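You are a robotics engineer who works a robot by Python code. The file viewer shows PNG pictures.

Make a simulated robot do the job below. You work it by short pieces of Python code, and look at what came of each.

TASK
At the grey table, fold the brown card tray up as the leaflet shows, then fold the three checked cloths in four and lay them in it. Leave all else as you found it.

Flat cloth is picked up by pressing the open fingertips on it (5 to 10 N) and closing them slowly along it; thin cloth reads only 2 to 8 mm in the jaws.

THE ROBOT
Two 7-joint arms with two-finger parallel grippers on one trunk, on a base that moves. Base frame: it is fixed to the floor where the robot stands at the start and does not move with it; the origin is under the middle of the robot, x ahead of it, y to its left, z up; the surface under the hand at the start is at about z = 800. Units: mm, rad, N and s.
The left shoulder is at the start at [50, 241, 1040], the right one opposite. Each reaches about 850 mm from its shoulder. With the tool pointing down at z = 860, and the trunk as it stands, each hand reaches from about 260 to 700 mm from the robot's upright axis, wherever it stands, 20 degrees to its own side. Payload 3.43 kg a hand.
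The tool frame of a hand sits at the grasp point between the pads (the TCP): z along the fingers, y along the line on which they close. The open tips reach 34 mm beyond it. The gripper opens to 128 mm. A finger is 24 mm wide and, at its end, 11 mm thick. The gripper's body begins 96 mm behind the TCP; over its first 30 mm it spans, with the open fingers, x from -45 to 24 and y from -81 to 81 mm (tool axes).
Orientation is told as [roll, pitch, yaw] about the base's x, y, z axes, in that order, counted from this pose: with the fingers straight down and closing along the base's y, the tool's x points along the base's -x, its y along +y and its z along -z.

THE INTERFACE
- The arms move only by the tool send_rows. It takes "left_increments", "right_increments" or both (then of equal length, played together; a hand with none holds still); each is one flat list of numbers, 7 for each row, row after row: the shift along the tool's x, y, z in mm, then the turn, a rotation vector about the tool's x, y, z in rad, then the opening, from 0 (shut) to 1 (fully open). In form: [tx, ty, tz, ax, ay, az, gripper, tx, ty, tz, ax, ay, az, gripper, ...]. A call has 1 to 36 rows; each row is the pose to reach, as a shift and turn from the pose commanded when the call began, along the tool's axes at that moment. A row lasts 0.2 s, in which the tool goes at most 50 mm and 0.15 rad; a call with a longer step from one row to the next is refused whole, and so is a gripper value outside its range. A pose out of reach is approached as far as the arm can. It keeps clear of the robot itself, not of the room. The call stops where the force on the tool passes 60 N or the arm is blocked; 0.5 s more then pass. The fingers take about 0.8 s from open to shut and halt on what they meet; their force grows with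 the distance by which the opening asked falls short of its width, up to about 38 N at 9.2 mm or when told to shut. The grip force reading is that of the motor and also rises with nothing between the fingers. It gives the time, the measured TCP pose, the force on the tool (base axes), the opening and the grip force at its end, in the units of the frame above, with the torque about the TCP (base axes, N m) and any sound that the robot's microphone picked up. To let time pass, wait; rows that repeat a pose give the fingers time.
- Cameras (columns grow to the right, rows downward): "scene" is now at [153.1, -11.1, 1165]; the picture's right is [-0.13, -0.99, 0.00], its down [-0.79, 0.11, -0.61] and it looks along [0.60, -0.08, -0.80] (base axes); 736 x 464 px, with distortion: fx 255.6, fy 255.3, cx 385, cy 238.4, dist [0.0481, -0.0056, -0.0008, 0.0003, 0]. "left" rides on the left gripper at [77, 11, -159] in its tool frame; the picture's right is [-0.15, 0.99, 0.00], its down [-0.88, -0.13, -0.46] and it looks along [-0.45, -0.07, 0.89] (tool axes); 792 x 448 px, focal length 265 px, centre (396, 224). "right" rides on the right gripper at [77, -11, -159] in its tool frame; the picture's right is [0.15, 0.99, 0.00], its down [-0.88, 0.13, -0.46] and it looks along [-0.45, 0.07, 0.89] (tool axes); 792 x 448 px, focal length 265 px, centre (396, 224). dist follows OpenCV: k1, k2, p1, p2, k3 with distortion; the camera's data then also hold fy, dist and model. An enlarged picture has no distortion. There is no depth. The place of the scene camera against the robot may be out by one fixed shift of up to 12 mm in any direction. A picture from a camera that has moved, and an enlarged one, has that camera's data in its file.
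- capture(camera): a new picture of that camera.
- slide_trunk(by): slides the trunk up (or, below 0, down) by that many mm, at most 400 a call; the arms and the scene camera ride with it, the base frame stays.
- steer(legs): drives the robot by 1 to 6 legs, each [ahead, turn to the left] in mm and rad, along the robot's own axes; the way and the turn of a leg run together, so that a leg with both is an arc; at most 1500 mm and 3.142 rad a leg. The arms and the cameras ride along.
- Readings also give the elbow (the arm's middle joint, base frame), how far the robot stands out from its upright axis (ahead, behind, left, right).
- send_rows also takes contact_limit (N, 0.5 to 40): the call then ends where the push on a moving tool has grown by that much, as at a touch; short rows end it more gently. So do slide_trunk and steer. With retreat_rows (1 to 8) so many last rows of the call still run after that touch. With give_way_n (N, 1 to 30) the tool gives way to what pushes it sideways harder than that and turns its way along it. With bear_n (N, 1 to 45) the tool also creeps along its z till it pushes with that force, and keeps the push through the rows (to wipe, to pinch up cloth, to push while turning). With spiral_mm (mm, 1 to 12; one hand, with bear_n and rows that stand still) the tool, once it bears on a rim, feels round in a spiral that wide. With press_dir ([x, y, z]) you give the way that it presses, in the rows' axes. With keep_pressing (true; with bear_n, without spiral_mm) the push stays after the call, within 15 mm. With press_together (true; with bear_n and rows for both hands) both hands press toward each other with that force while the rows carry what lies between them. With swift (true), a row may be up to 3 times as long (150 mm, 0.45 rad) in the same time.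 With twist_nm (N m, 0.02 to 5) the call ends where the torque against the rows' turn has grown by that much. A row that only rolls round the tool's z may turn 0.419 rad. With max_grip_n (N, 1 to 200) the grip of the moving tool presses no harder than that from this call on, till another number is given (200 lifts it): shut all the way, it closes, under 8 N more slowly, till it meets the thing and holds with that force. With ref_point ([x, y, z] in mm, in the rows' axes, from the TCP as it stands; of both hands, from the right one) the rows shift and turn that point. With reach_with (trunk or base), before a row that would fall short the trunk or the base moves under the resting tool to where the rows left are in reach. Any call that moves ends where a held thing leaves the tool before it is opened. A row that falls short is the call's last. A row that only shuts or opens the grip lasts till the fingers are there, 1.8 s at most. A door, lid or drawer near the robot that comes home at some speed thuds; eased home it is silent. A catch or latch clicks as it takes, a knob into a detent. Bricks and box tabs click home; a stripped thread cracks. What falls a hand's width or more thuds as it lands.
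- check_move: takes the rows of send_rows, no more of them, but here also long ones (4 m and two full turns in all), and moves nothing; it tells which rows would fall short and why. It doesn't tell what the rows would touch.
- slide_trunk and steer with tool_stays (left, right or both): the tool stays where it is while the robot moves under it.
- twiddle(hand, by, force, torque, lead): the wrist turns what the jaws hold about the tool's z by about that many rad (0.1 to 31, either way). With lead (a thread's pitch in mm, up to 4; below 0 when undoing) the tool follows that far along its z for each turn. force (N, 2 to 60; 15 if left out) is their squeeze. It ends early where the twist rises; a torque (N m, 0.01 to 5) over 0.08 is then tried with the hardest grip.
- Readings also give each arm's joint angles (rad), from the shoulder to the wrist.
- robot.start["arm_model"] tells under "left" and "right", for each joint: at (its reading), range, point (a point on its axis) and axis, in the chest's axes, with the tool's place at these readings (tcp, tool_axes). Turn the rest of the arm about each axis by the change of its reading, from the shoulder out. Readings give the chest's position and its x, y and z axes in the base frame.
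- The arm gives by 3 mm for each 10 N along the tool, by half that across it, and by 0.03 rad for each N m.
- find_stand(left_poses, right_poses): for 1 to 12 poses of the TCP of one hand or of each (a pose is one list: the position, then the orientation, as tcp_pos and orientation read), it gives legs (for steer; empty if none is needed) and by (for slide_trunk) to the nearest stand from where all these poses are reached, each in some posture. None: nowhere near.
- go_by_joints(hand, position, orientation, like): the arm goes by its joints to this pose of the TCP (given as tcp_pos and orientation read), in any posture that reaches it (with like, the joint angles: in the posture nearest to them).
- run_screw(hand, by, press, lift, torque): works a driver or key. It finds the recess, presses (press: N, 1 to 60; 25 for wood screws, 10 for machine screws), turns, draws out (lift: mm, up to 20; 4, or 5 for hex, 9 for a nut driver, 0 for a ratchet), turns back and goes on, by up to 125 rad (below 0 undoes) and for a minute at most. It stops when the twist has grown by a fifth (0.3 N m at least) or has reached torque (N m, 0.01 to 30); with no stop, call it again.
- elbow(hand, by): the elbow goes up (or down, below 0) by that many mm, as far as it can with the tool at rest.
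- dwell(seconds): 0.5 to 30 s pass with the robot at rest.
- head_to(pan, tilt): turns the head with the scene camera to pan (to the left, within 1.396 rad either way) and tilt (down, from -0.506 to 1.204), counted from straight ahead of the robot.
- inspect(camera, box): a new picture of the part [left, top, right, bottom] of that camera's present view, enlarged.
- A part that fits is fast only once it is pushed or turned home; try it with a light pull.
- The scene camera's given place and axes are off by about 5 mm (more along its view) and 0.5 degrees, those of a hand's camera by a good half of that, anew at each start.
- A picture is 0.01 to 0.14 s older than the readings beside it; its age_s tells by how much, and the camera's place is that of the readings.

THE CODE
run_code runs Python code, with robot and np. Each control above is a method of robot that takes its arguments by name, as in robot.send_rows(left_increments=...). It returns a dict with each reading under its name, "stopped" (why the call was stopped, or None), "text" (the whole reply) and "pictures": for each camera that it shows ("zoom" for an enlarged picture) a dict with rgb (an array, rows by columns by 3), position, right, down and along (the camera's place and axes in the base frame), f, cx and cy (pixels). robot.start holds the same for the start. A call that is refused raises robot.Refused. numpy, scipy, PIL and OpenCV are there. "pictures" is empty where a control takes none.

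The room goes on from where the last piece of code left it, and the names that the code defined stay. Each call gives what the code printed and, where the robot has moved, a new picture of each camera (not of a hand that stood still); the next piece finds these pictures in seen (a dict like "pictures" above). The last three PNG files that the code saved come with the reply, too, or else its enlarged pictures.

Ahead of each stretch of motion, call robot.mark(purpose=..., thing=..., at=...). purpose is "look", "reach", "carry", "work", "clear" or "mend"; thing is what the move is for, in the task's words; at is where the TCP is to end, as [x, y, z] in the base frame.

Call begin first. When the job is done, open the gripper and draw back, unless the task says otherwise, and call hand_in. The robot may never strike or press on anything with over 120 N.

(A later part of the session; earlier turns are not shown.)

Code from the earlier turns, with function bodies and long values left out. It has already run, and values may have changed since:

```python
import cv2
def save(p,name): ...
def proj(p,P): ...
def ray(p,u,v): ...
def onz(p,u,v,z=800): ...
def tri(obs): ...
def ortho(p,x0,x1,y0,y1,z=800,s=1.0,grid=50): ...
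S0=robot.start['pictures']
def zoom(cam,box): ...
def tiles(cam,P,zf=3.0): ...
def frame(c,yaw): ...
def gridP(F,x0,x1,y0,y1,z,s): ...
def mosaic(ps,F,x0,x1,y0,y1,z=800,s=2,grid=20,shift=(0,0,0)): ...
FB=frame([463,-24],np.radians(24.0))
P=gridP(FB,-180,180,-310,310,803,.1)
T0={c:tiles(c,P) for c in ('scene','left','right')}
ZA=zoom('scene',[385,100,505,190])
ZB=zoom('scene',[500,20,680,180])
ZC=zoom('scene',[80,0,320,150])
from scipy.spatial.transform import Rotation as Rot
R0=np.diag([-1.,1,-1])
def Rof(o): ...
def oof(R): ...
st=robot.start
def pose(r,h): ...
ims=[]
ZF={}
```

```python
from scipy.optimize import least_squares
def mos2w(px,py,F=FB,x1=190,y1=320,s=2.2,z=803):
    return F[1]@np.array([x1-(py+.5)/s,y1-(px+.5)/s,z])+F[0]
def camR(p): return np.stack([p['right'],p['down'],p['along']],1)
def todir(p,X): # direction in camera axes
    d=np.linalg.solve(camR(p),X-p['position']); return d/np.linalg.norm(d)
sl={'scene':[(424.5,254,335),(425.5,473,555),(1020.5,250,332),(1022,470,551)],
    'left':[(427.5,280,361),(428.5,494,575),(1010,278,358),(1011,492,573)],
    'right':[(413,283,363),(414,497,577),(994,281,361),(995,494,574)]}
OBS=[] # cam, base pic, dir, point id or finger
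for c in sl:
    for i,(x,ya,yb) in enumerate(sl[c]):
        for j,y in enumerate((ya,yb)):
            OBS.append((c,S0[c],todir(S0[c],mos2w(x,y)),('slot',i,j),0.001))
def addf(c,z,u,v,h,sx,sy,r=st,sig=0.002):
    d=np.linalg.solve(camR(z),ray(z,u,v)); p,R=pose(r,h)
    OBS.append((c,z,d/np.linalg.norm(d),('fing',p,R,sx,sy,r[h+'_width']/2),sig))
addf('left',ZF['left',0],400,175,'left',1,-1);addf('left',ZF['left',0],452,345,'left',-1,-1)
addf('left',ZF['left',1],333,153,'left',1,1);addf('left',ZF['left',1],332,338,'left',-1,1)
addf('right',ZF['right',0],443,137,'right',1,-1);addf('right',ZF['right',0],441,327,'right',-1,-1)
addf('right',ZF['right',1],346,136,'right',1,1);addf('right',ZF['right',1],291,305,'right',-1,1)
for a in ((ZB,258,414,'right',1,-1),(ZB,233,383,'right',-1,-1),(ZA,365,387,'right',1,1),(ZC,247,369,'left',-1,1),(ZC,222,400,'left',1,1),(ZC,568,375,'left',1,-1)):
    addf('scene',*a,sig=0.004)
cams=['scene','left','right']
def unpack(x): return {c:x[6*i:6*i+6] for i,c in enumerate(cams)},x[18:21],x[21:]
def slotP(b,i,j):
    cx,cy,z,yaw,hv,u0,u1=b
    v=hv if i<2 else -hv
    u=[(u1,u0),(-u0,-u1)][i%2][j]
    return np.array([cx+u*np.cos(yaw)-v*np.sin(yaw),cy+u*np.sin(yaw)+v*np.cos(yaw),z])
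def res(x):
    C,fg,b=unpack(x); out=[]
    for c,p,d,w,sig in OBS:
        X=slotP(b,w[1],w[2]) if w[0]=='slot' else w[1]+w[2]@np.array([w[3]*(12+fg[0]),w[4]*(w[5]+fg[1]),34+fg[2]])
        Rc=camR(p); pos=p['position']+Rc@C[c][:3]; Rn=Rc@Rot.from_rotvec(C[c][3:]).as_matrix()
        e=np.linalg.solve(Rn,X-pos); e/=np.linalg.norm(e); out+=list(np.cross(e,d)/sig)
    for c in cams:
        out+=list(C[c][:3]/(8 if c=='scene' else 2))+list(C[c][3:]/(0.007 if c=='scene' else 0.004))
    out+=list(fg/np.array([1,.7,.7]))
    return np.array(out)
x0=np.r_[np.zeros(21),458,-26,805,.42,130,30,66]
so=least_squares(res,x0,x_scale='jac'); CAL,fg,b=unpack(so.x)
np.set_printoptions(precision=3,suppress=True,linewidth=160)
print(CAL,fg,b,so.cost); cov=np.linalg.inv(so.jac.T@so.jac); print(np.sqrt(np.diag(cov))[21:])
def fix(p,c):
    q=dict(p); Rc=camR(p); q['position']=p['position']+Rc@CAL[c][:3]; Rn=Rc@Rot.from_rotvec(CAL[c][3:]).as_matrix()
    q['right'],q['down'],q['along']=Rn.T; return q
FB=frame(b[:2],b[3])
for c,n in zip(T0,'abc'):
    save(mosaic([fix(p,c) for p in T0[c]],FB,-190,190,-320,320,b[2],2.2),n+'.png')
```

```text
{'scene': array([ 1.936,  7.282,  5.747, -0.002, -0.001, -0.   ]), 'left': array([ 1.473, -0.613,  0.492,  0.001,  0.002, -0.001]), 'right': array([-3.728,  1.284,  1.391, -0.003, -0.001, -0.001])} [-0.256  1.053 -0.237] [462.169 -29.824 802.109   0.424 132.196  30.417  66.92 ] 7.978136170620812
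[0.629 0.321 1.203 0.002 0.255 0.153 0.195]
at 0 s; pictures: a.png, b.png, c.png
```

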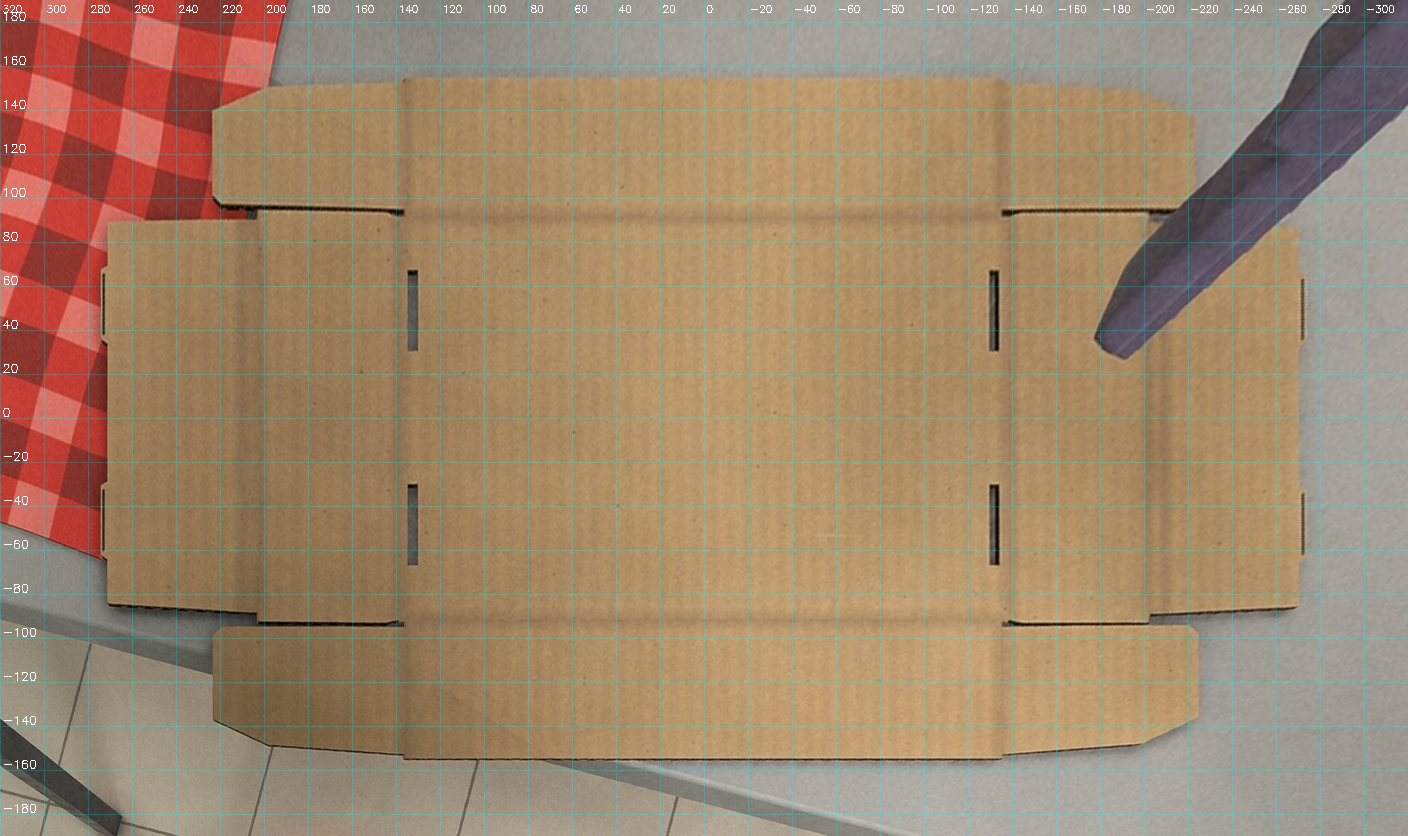

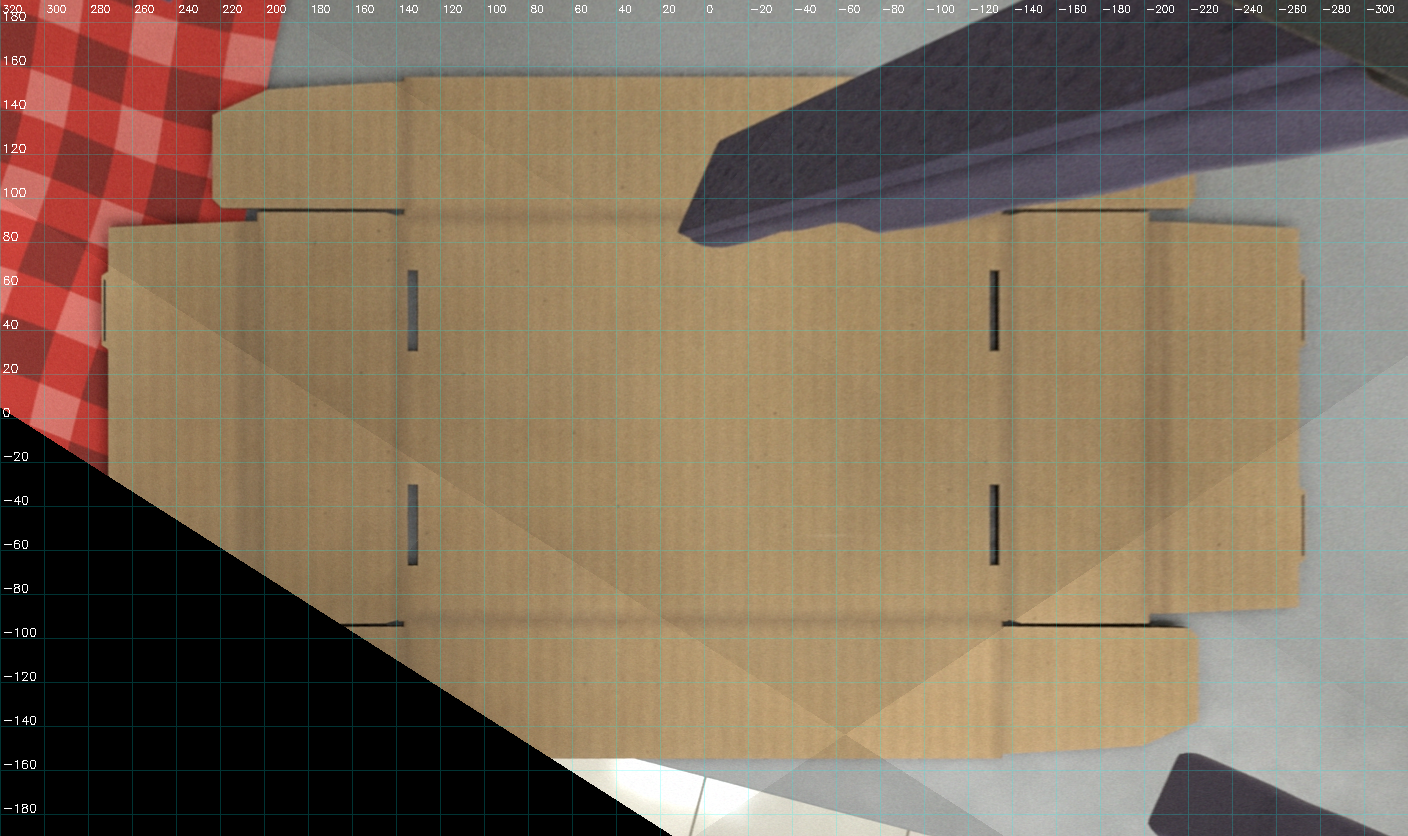

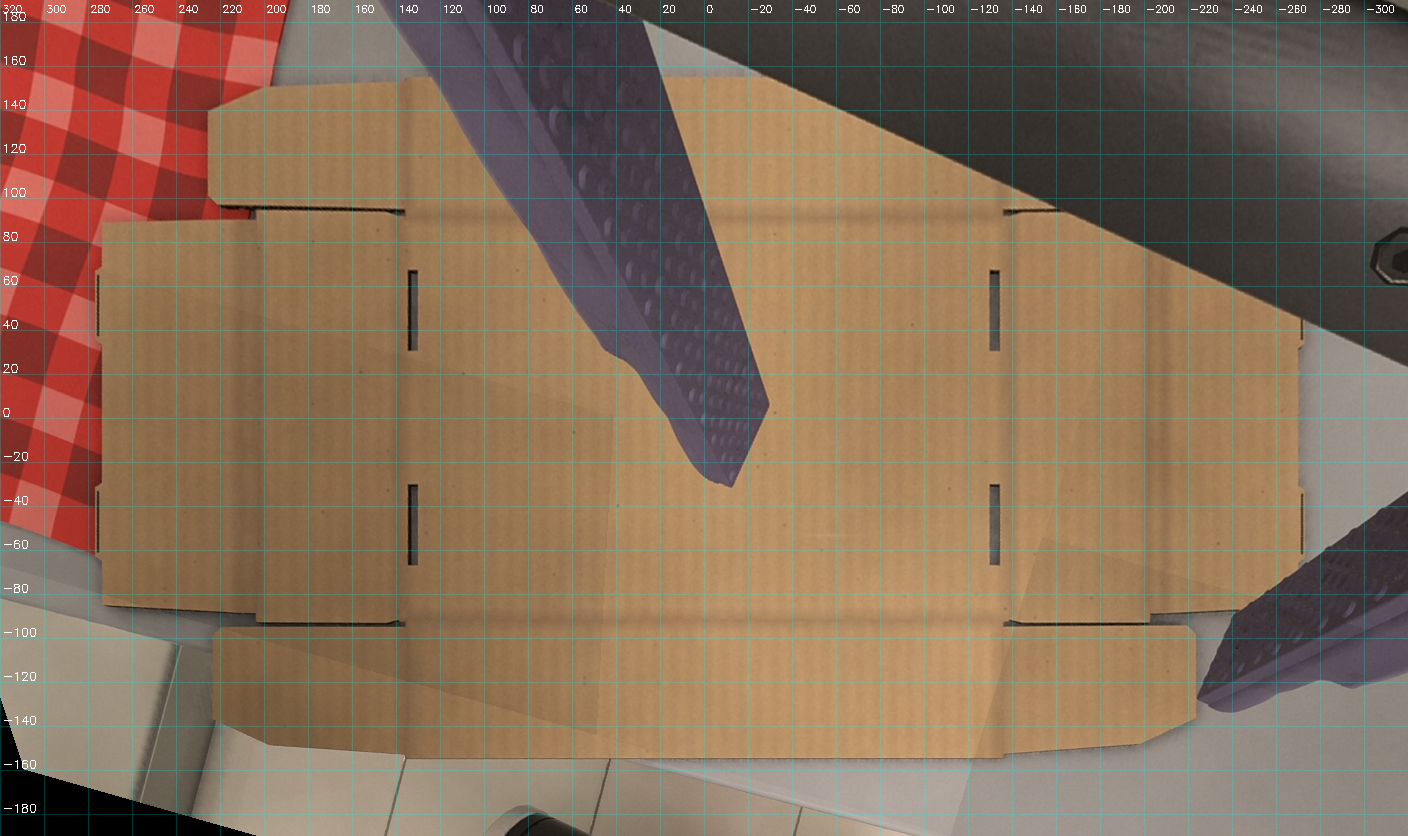

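```python
from scipy.spatial.transform import Slerp
from scipy.interpolate import PchipInterpolator, CubicSpline
CMD={h:[*pose(st,h),1.0] for h in('left','right')}
LAST=st
def W(u,v,z,F=None):
    F=F or FB; return F[1]@np.array([u,v,z],float)+F[0]
def Lc(P,F=None):
    F=F or FB; return F[1].T@(np.asarray(P)-F[0])
def RB(yaw=0,tu=0,tv=0,F=None):
    """tool down, yaw (deg) in the frame, then tilt about the frame's u and v axes (deg)"""
    F=F or FB
    return F[1]@Rot.from_euler('xy',[tu,tv],degrees=True).as_matrix()@Rot.from_euler('z',yaw,degrees=True).as_matrix()@R0
def ang(Ra,Rb): return np.linalg.norm(Rot.from_matrix(Ra.T@Rb).as_rotvec())
def path(h,wps,v=160,w=0.55,n=None,start=None,ease=True):
    """smooth rows through waypoints (p,R,g); v mm/s, w rad/s"""
    K=[tuple(start or CMD[h])]+[(np.asarray(p,float),R,g) for p,R,g in wps]
    d=[max(np.linalg.norm(b[0]-a[0])/v,ang(a[1],b[1])/w,abs(b[2]-a[2])*0.8,0.02) for a,b in zip(K,K[1:])]
    T=np.r_[0,np.cumsum(d)]
    fp=PchipInterpolator(T,np.array([k[0] for k in K])); sl=Slerp(T,Rot.from_matrix(np.array([k[1] for k in K])))
    n=n or max(2,int(np.ceil(T[-1]/0.2))+(1 if ease else 0))
    while True:
        s=np.arange(1,n+1)/n
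        if ease:
            a=min(.3,2.0/n); vm=1/(1-a)
            s=np.where(s<a,vm*s*s/(2*a),np.where(s>1-a,1-vm*(1-s)**2/(2*a),vm*(s-a/2)))
        t=np.clip(s*T[-1],0,T[-1])
        out=[(fp(x),sl(x).as_matrix(),float(np.interp(x,T,[k[2] for k in K]))) for x in t]
        A=[K[0]]+out
        if all(np.linalg.norm(b[0]-a[0])<48.5 and ang(a[1],b[1])<.146 for a,b in zip(A,A[1:])): return out
        n+=1
def inc(h,rows):
    p0,Rr,_=CMD[h]; o=[]
    for p,R,g in rows: o+=list(Rr.T@(p-p0))+list(Rot.from_matrix(Rr.T@R).as_rotvec())+[float(np.clip(g,0,1))]
    return [float(x) for x in o]
def pad(L,Rr):
    if L and Rr:
        n=max(len(L),len(Rr)); L=L+[L[-1]]*(n-len(L)); Rr=Rr+[Rr[-1]]*(n-len(Rr))
    return L,Rr
def chk(L=None,Rr=None):
    L,Rr=pad(L,Rr); kw={}
    if L: kw['left_increments']=inc('left',L)
    if Rr: kw['right_increments']=inc('right',Rr)
    print(robot.check_move(**kw)['text'])
def show(r,hs=('left','right')):
    for h in hs:
        p,R=pose(r,h); print(h,'pos',p,'loc',Lc(p).round(1),'err',(p-CMD[h][0]).round(1),'%.3f'%ang(R,CMD[h][1]),'F',(FB[1].T@np.array(r[h+'_ft_force'])).round(1),'T',r[h+'_wrist_torque'],'w',r[h+'_width'],'g',r[h+'_gripper_force'],'q',r[h+'_joint angles'])
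    extra=[l for l in r['text'].split('\n') if not any(l.startswith(k) for k in('left_','right_','trunk','robot x','stands','chest','head','clock'))]
    print('stopped:',r['stopped'],'|',' / '.join(extra),'t',r['clock'])
def sync(h,r=None):
    r=r or LAST; p,R=pose(r,h); CMD[h][0]=p;CMD[h][1]=R
def go(L=None,Rr=None,quiet=False,**kw):
    global LAST
    L,Rr=pad(L,Rr); n=len(L or Rr); k=int(np.ceil(n/36)); m=int(np.ceil(n/k))
    for i in range(0,n,m):
        a=dict(kw)
        if L: a['left_increments']=inc('left',L[i:i+m])
        if Rr: a['right_increments']=inc('right',Rr[i:i+m])
        r=robot.send_rows(**a); LAST=r
        for h,rows in(('left',L),('right',Rr)):
            if rows:
                CMD[h]=list(rows[i:i+m][-1])
                if r['stopped'] or 'bear_n' in kw: sync(h,r)
        if r['stopped']: break
    if not quiet: show(r,[h for h,x in(('left',L),('right',Rr)) if x])
    return r
def tip2tcp(P,R,g,sy,x=0,out=0):
    """TCP for which the pad's tip edge of finger sy (+1/-1 along tool y) is at P"""
    return np.asarray(P)-R@np.array([x,sy*(g*64+.5+out),34])
def mark(p,t,at): robot.mark(purpose=p,thing=t,at=[float(x) for x in at])
# plan
RH=RB(0); 
Rr=path('right',[(W(0,-100,900),RH,1),(W(0,-100,843),RH,1)])
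RLn=RB(90,0,-8); gn=110/128
print(FB[1].T@RLn)
pn=tip2tcp(W(-158,110,793),RLn,gn,+1)
print(pn,Lc(pn), Lc(pn+RLn@np.array([0,-55,34])))
L=path('left',[(pn+[0,0,60],RLn,gn),(pn,RLn,gn)])
print(len(L),len(Rr)); chk(L,Rr)
```

```text
[[-0.    -0.99   0.139]
 [-1.     0.    -0.   ]
 [-0.    -0.139 -0.99 ]]
[318.668  26.054 834.393] [-107.772  110.     834.393] [-48.575 110.    808.379]
22 8
every row is in reach
at 0 s; pictures: scene
```

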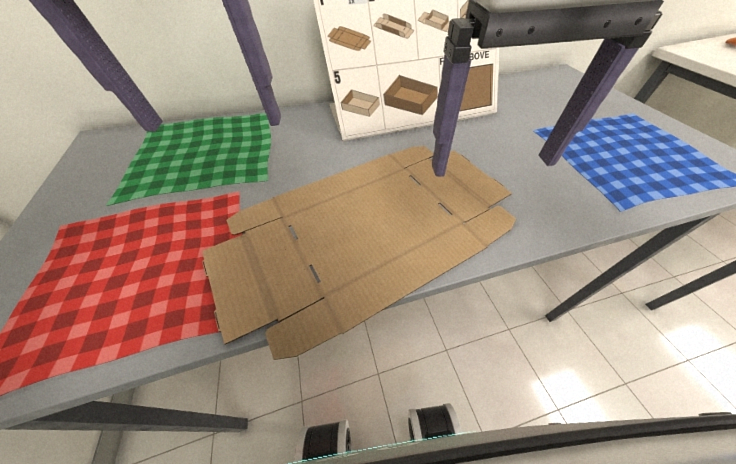

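```python
mark('reach','brown card tray: floor (right hand) and near long wall (left hand)',pn)
L=path('left',[(pn+[10,10,70],RLn,gn),(pn+[0,0,16],RLn,gn)],w=.65)
Rr=path('right',[(W(0,-100,890),RH,1),(W(0,-100,842),RH,1)],n=len(L)-4)
r=go(L,Rr)
mark('work','brown card tray: hold the floor down',W(0,-100,836))
r=go(None,[tuple(CMD['right'])]*5,bear_n=18,keep_pressing=True)
```

```text
left pos [318.6  26.2 850. ] loc [-107.8  110.2  850. ] err [-0.1  0.1 -0.4] 0.005 F [-1.5  1.1  0.4] T [-0.2, -0.19, -0.12] w 110.1 g 0.0 q [2.539, 0.0, -2.215, 2.117, -0.895, 0.813, 0.367]
right pos [ 503.5 -121.4  842.1] loc [  -0.  -100.5  842.1] err [ 0.2 -0.4  0.1] 0.006 F [-0.8  0.9  0.6] T [-0.12, -0.08, 0.07] w 128.1 g 0.0 q [1.822, 0.469, -1.812, 1.513, -1.333, 1.461, -2.56]
stopped: None | left joints allow a turn about the tool's z of: [3.665, -2.094] / right joints allow a turn about the tool's z of: [5.76, -0.349] t 4.2
right pos [ 503.4 -121.3  836.1] loc [  -0.1 -100.3  836.1] err [0. 0. 0.] 0.000 F [-3.  -1.7 17.6] T [-0.09, 0.16, 0.06] w 127.8 g 0.0 q [1.81, 0.468, -1.815, 1.517, -1.349, 1.45, -2.553]
stopped: None | right joints allow a turn about the tool's z of: [5.76, -0.349] t 5.7
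at 6 s; pictures: scene, right, left
```

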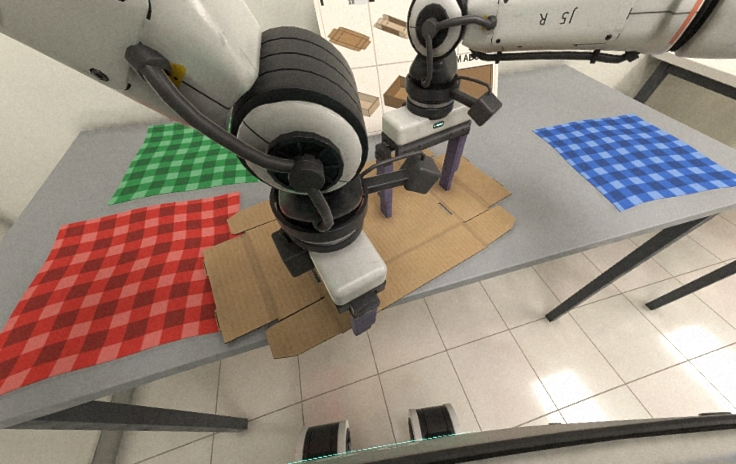

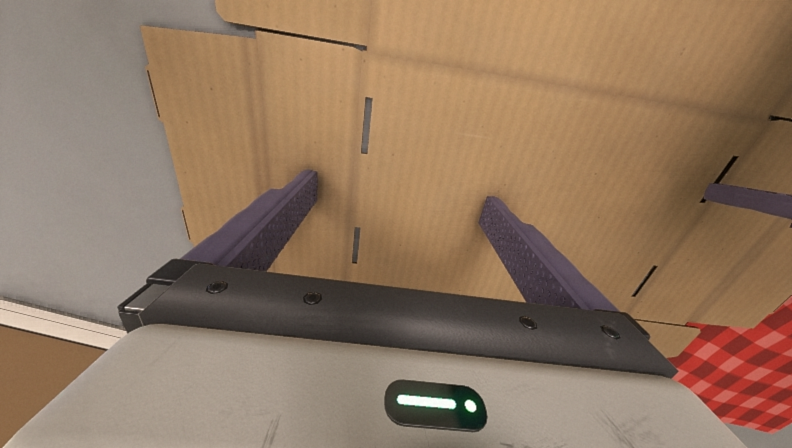

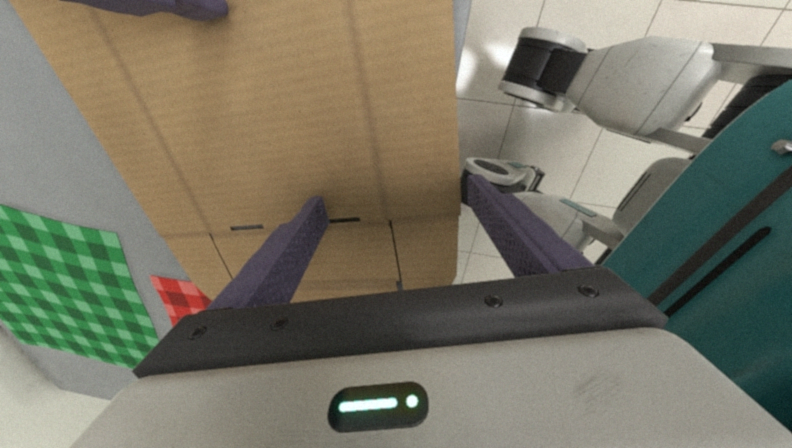

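```python
def view(cam,x0,x1,y0,y1,z=802,s=2.2,zf=3,F=None,grid=20):
    F=F or FB
    ps=[fix(p,cam) for p in tiles(cam,gridP(F,x0,x1,y0,y1,z,.1),zf)]
    return mosaic(ps,F,x0,x1,y0,y1,z,s,grid)
save(view('left',-190,-50,20,200,802,4),'a.png')
mark('work','brown card tray: fold the near long wall up',tip2tcp(W(-60,110,840),RLn,gn,1))
L=path('left',[(pn+[0,0,1],RLn,gn),(tip2tcp(W(-153.5,110,793),RLn,gn,1),RLn,gn)],v=40)
r=go(L+[L[-1]]*2); show(r,['right'])
save(zoom('left',[400,120,560,240]),'b.png')
```

```text
left pos [322.1  28.  834.2] loc [-103.8  110.4  834.2] err [-0.7  0.1 -0.2] 0.004 F [-0.4  0.7  0.1] T [-0.05, 0.13, -0.06] w 110.1 g 0.0 q [2.512, -0.026, -2.251, 2.117, -0.934, 0.77, 0.386]
stopped: None | left joints allow a turn about the tool's z of: [3.665, -1.92] t 6.9
right pos [ 503.4 -121.3  836.1] loc [  -0.1 -100.3  836.1] err [0. 0. 0.] 0.000 F [-3.  -1.8 17.5] T [-0.12, 0.13, 0.02] w 127.8 g 0.0 q [1.81, 0.468, -1.815, 1.517, -1.349, 1.45, -2.553]
stopped: None | left joints allow a turn about the tool's z of: [3.665, -1.92] t 6.9
at 7 s; pictures: scene, left, a.png, b.png
```

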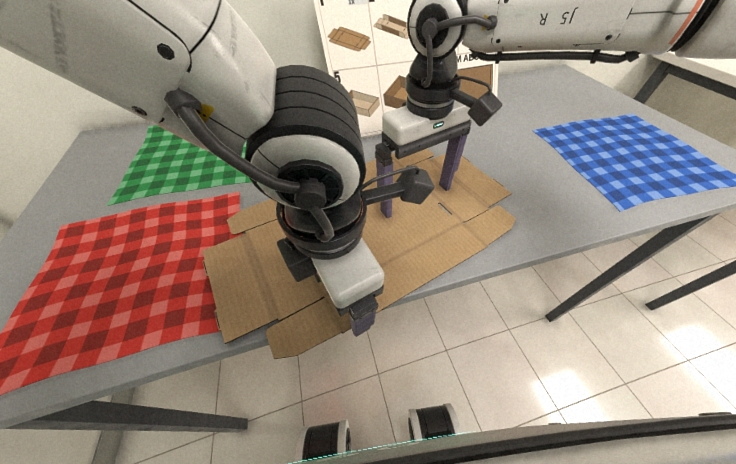

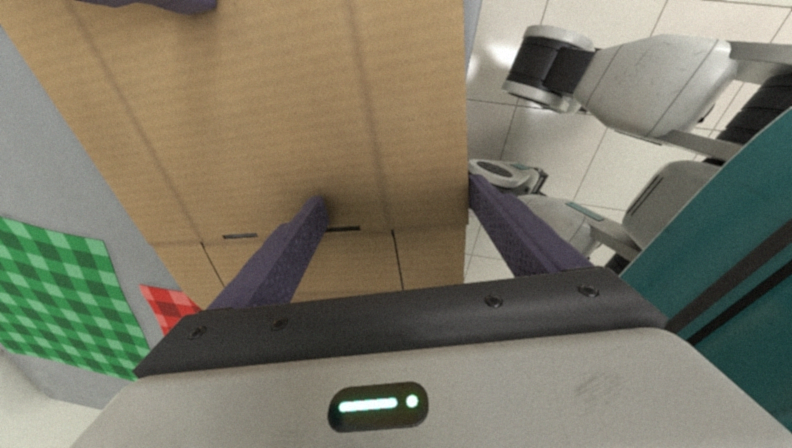

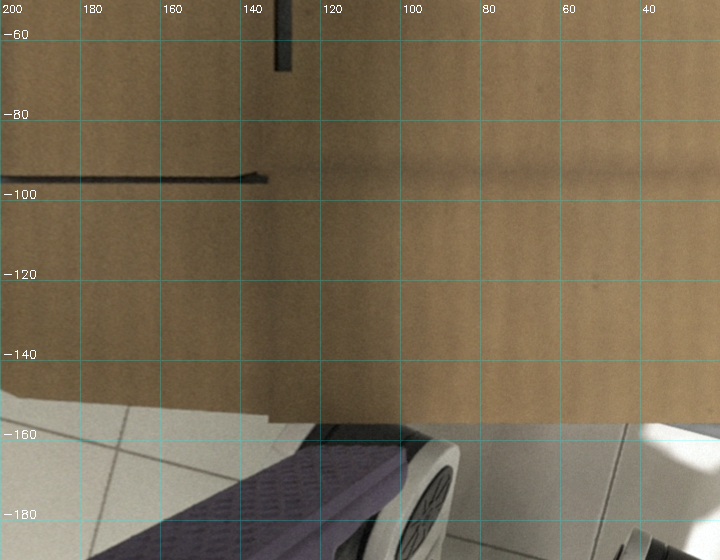

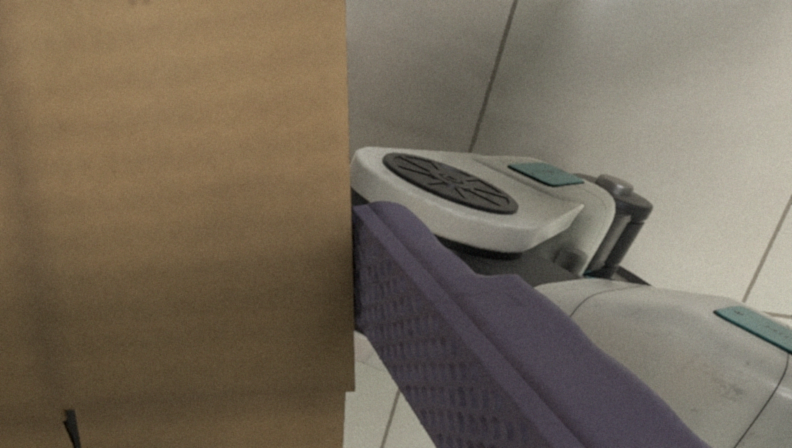

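```python
def wall_tip(side,th,itf,eng,R,v):
    """pad tip point for long wall side(-1 near,+1 far) at angle th"""
    t=np.radians(th); r=64.5-itf
    return W(side*(91.5+r*np.cos(t)),v,801+r*np.sin(t))+eng*R[:,2]
wp=[(tip2tcp(wall_tip(-1,th,itf,8,RLn,110),RLn,gn,1),RLn,gn) for th,itf in((0,4),(4,4.5),(12,4.5),(22,4.5),(33,4.5),(45,4.5))]
L=path('left',wp,v=35)
r=go(L+[L[-1]]*2); show(r,['right'])
save(zoom('left',[400,120,560,240]),'b.png')
```

```text
left pos [342.   36.3 876.9] loc [-82.3 109.7 876.9] err [ 0.4 -0.1  0. ] 0.004 F [-0.6  0.5 -0.8] T [-0.17, -0.1, -0.12] w 110.1 g 0.1 q [2.546, 0.079, -2.222, 2.058, -0.862, 0.906, 0.251]
stopped: None | left joints allow a turn about the tool's z of: [3.491, -2.443] t 10.0
right pos [ 504.3 -120.8  836.1] loc [   0.9 -100.3  836.1] err [0.9 0.5 0. ] 0.009 F [-2.4 -2.7 18.4] T [0.01, 0.06, -0.18] w 127.8 g 0.0 q [1.808, 0.466, -1.815, 1.513, -1.351, 1.447, -2.545]
stopped: None | left joints allow a turn about the tool's z of: [3.491, -2.443] t 10.0
at 10 s; pictures: scene, left, b.png
```

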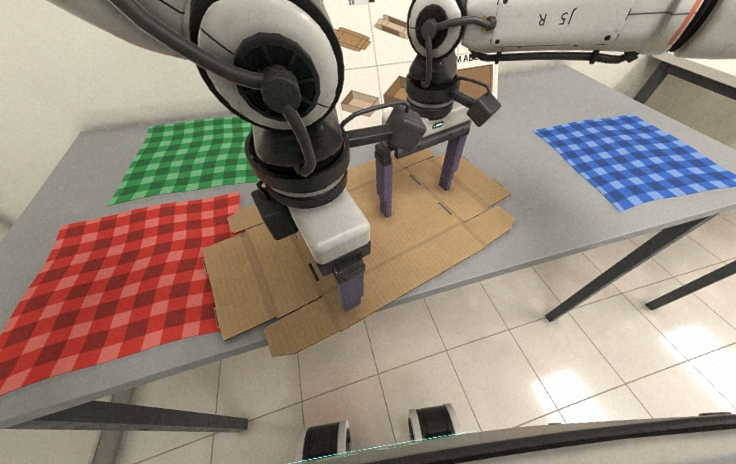

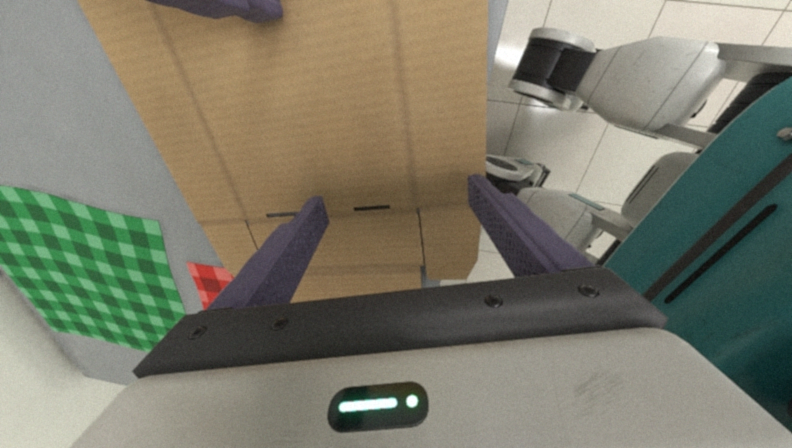

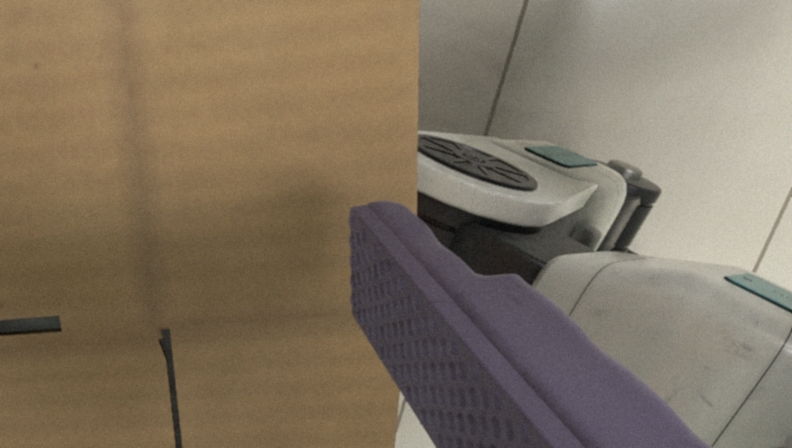

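```python
save(view('scene',-190,190,-320,320),'a.png')
save(view('left',-190,190,-320,320),'b.png')
save(view('right',-190,190,-320,320),'c.png')
print(CMD, LAST['clock'])
```

```text
{'left': [array([341.621,  36.423, 876.897]), array([[ 0.412, -0.902,  0.127],
       [-0.911, -0.408,  0.057],
       [-0.   , -0.139, -0.99 ]]), 0.859375], 'right': [array([ 503.4, -121.3,  836.1]), array([[-0.913, -0.409,  0.002],
       [-0.409,  0.913,  0.001],
       [-0.002,  0.   , -1.   ]]), 1.0]} 10.0
at 10 s; pictures: a.png, b.png, c.png
```

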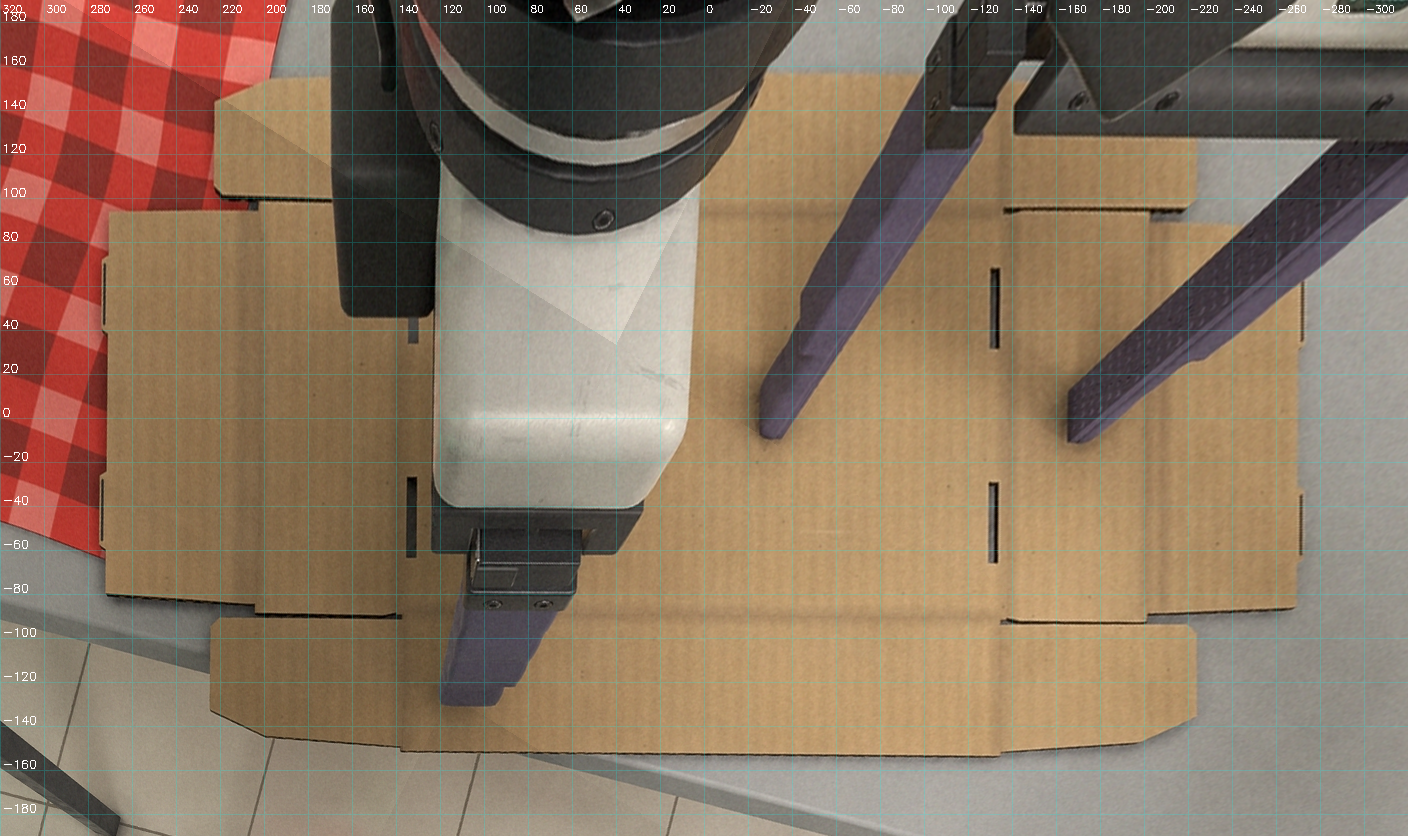

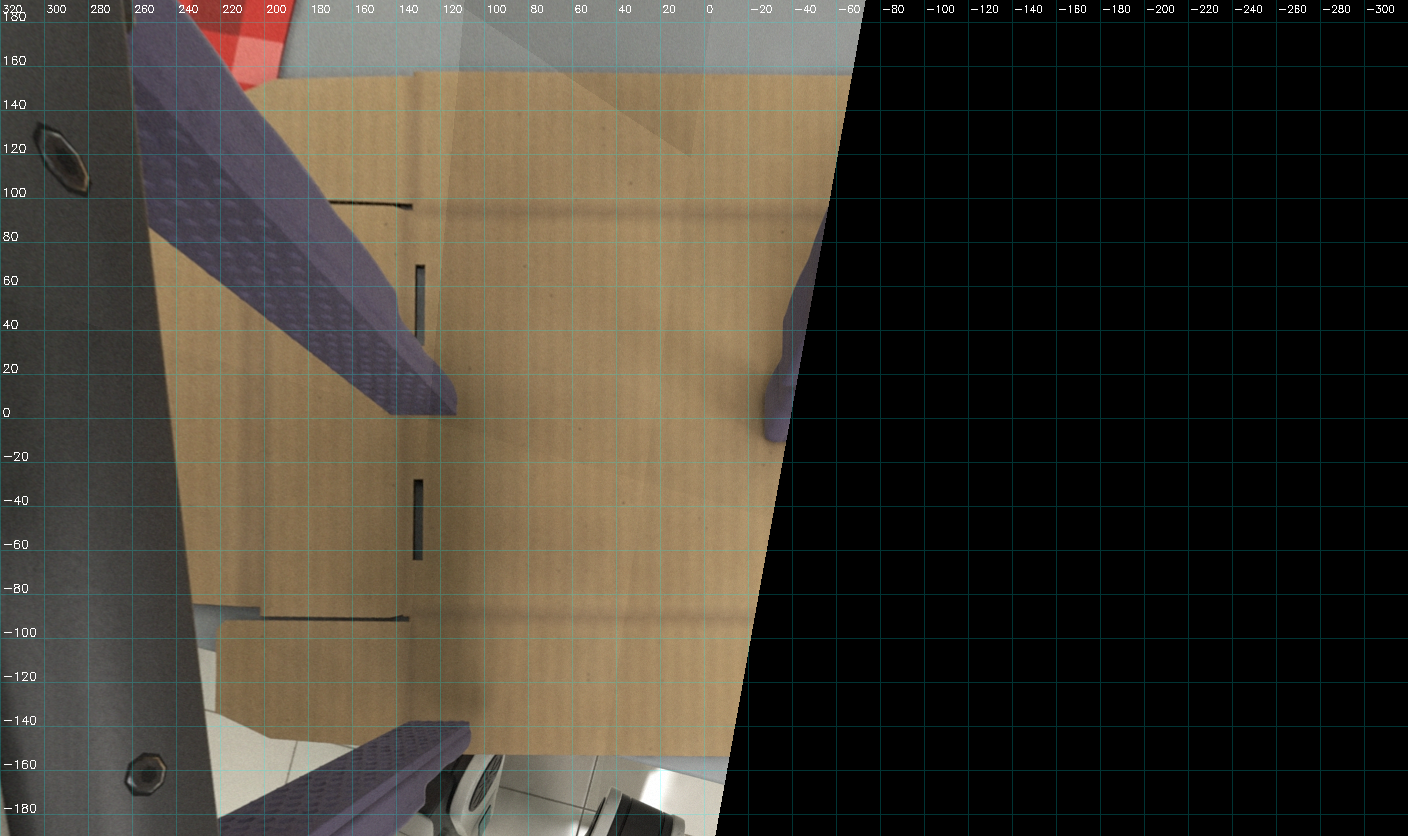

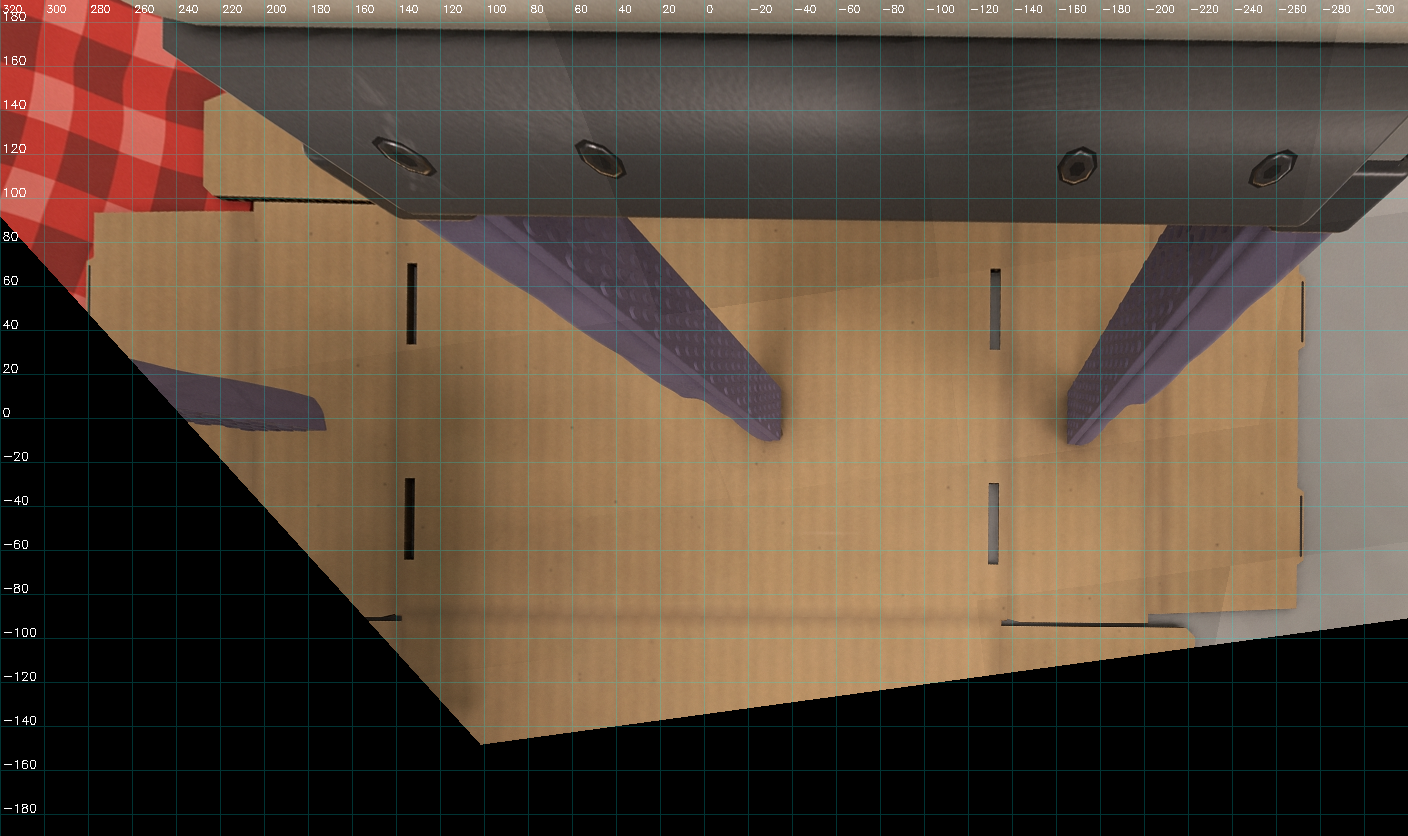

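```python
FB=frame(W(1.9,0,0)[:2],0.424-0.009)
mark('mend','brown card tray: near long wall, which slipped off the pad',tip2tcp(W(-156,118,791),RLn,gn,1))
r=go(None,[tuple(CMD['right'])]*2,bear_n=26,keep_pressing=True)
def lw(P,R=RLn,g=gn,sy=1): return (tip2tcp(P,R,g,sy),R,g)
wp=[lw(W(-157,118,818)),lw(W(-158,118,797)),lw(W(-154,118,791))]
wp+=[lw(wall_tip(-1,th,itf,10,RLn,118)) for th,itf in((0.5,5),(5,7.5),(15,10.5),(30,13.5),(45,15))]
L=path('left',wp[:3],v=70,ease=True)
L+=path('left',wp[3:],v=40,start=L[-1])
r=go(L+[L[-1]]*2); show(r,['right'])
save(zoom('left',[380,100,580,260]),'b.png')
```

```text
right pos [ 504.3 -120.8  836.1] loc [  -0.  -100.3  836.1] err [0. 0. 0.] 0.000 F [-3.9 -3.7 26.1] T [-0.05, 0.15, -0.17] w 127.8 g 0.1 q [1.806, 0.466, -1.815, 1.513, -1.353, 1.447, -2.546]
stopped: None | right joints allow a turn about the tool's z of: [5.76, -0.349] t 10.7
left pos [341.6  50.8 865.7] loc [-79.7 122.4 865.7] err [-6.   1.6 -1.8] 0.024 F [-10.2   5.5  -2.8] T [0.17, 0.24, -0.51] w 111.3 g 4.4 q [2.522, 0.105, -2.253, 2.084, -0.894, 0.89, 0.236]
stopped: None | left joints allow a turn about the tool's z of: [3.491, -3.316] t 14.0
right pos [ 506.9 -119.3  836.1] loc [  3.  -99.9 836.1] err [2.6 1.5 0. ] 0.024 F [ 4.9 -1.7 24.4] T [-0.03, -0.03, -0.75] w 128.1 g 0.1 q [1.806, 0.466, -1.815, 1.513, -1.36, 1.436, -2.525]
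stopped: None | left joints allow a turn about the tool's z of: [3.491, -3.316] t 14.0
at 14 s; pictures: scene, left, b.png
```

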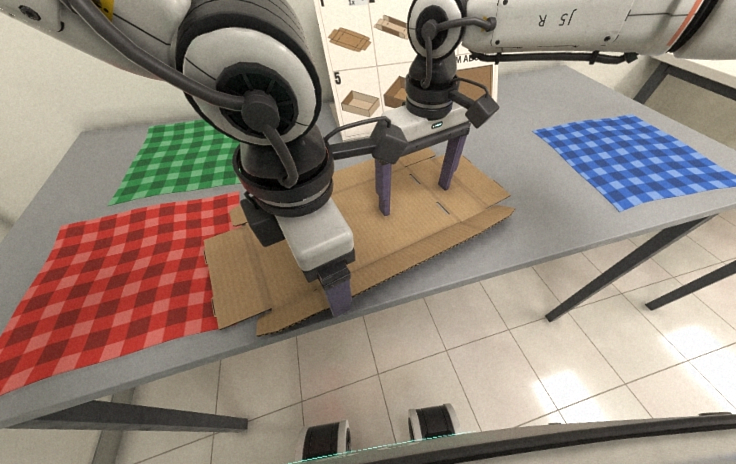

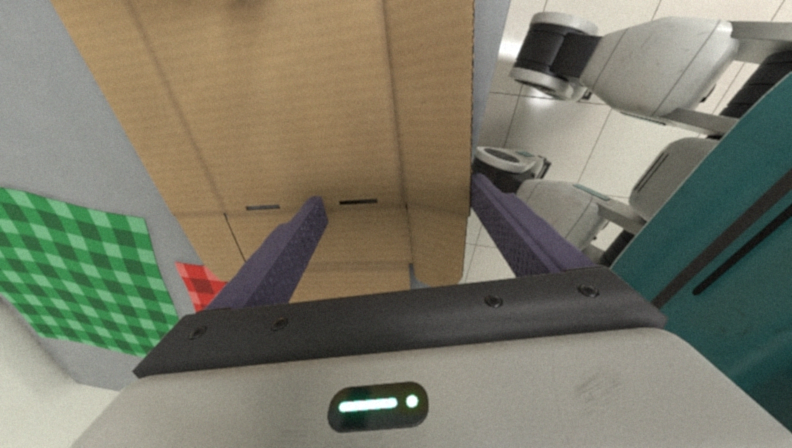

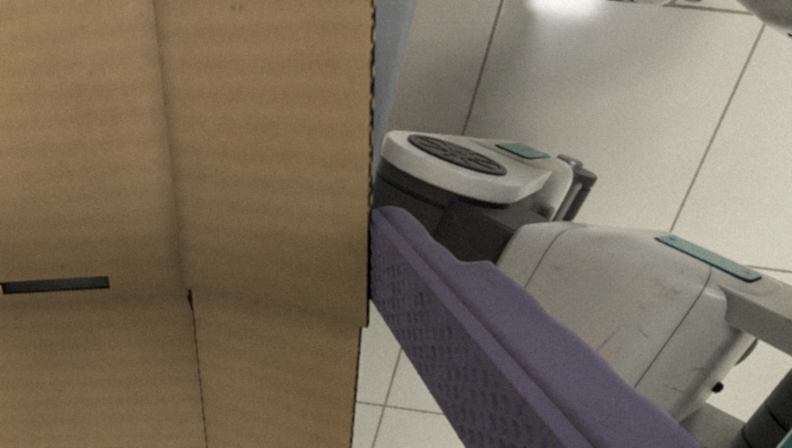

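```python
ZS=zoom('scene',[240,250,400,350]); save(ZS,'a.png')
ZS2=zoom('scene',[420,170,530,250]); save(ZS2,'b.png')
ZR=robot.capture(camera='right')['pictures']['right']; save(ZR,'c.png')
```

```text
at 14 s; pictures: a.png, b.png, c.png
```

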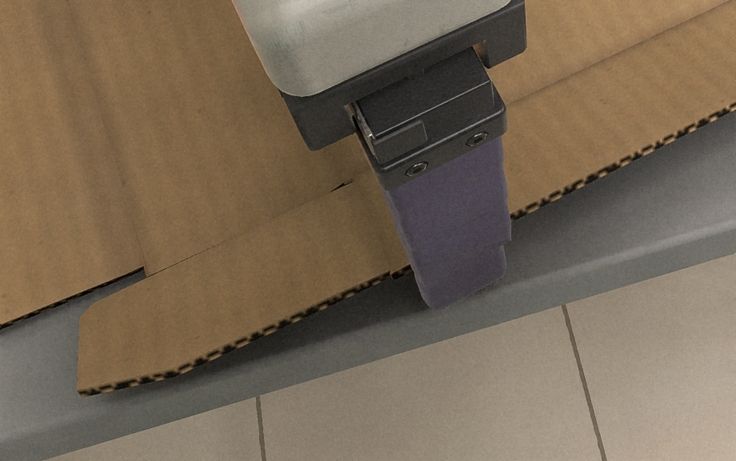

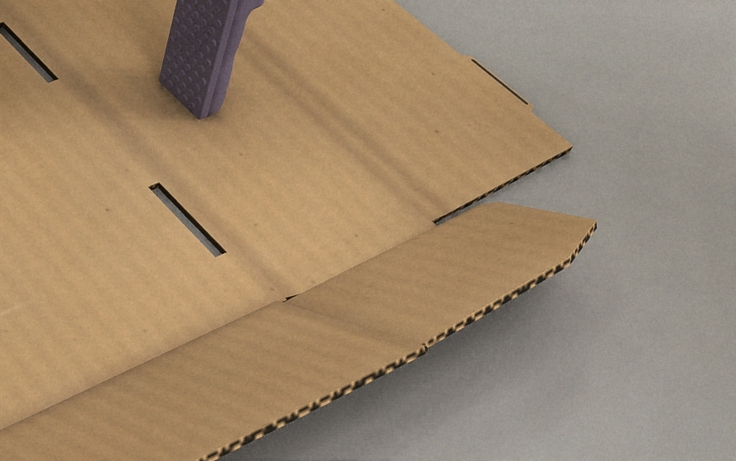

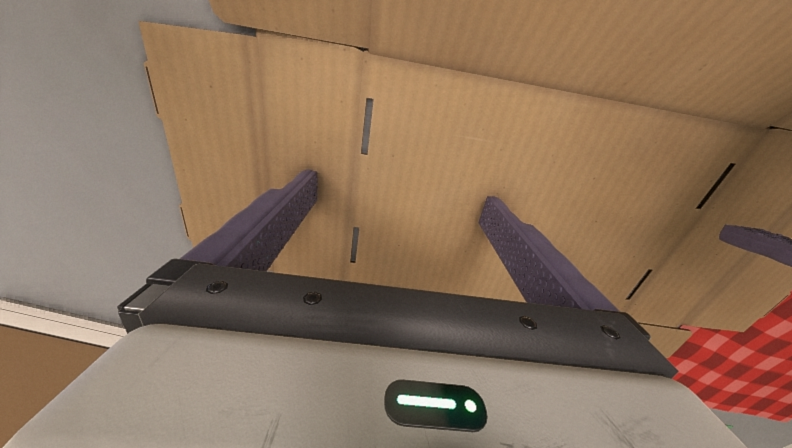

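```python
def onv(p,u,v,val,ax=1,F=None):
    F=F or FB; o=Lc(p['position'],F); d=F[1].T@ray(p,u,v); return o+d*(val-o[ax])/d[ax]
a=fix(ZS,'scene');b2=fix(ZS2,'scene')
hl=Lc(onz(a,347,184,802));hr=Lc(onz(b2,288,298,802)); print(hl,hr)
el=onv(a,392,273,hl[1]);er=onv(b2,425,345,hr[1]); print(el,er)
p,R=pose(LAST,'left'); print(Lc(p+R@np.array([0,56,34])))
```

```text
[-79.559 141.121 802.   ] [ -89.451 -135.83   802.   ]
[-153.777  141.121  884.18 ] [-138.225 -135.83   829.365]
[-130.883  123.295  824.783]
at 14 s; pictures: none, as the robot has not moved
```

```python
mark('work','brown card tray: fold the near long wall up',tip2tcp(W(-86,118,850),RLn,gn,1))
wp=[lw(W(u,118,z)) for u,z in((-122,832),(-117,838),(-107,845),(-96,849),(-86,850))]
L=path('left',wp,v=40)
r=go(L+[L[-1]]*2); show(r,['right'])
save(zoom('left',[380,100,580,260]),'b.png')
save(view('scene',-190,190,-320,320),'a.png')
```

```text
left pos [381.1  64.7 891.5] loc [-38.  119.2 891.5] err [-2.3 -0.2  0.1] 0.010 F [-7.3 -0.2 -0.5] T [0.11, -0.2, -0.01] w 110.7 g 2.6 q [2.515, 0.178, -2.278, 1.977, -0.869, 0.981, 0.098]
stopped: None | left joints allow a turn about the tool's z of: [3.316, -3.316] t 16.2
right pos [ 506.9 -119.4  836.1] loc [   2.9 -100.   836.1] err [2.6 1.4 0. ] 0.022 F [ 4.3 -1.4 25.2] T [-0.11, -0.05, -0.72] w 128.1 g 0.0 q [1.808, 0.466, -1.813, 1.513, -1.358, 1.438, -2.525]
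stopped: None | left joints allow a turn about the tool's z of: [3.316, -3.316] t 16.2
at 16 s; pictures: scene, left, b.png, a.png
```

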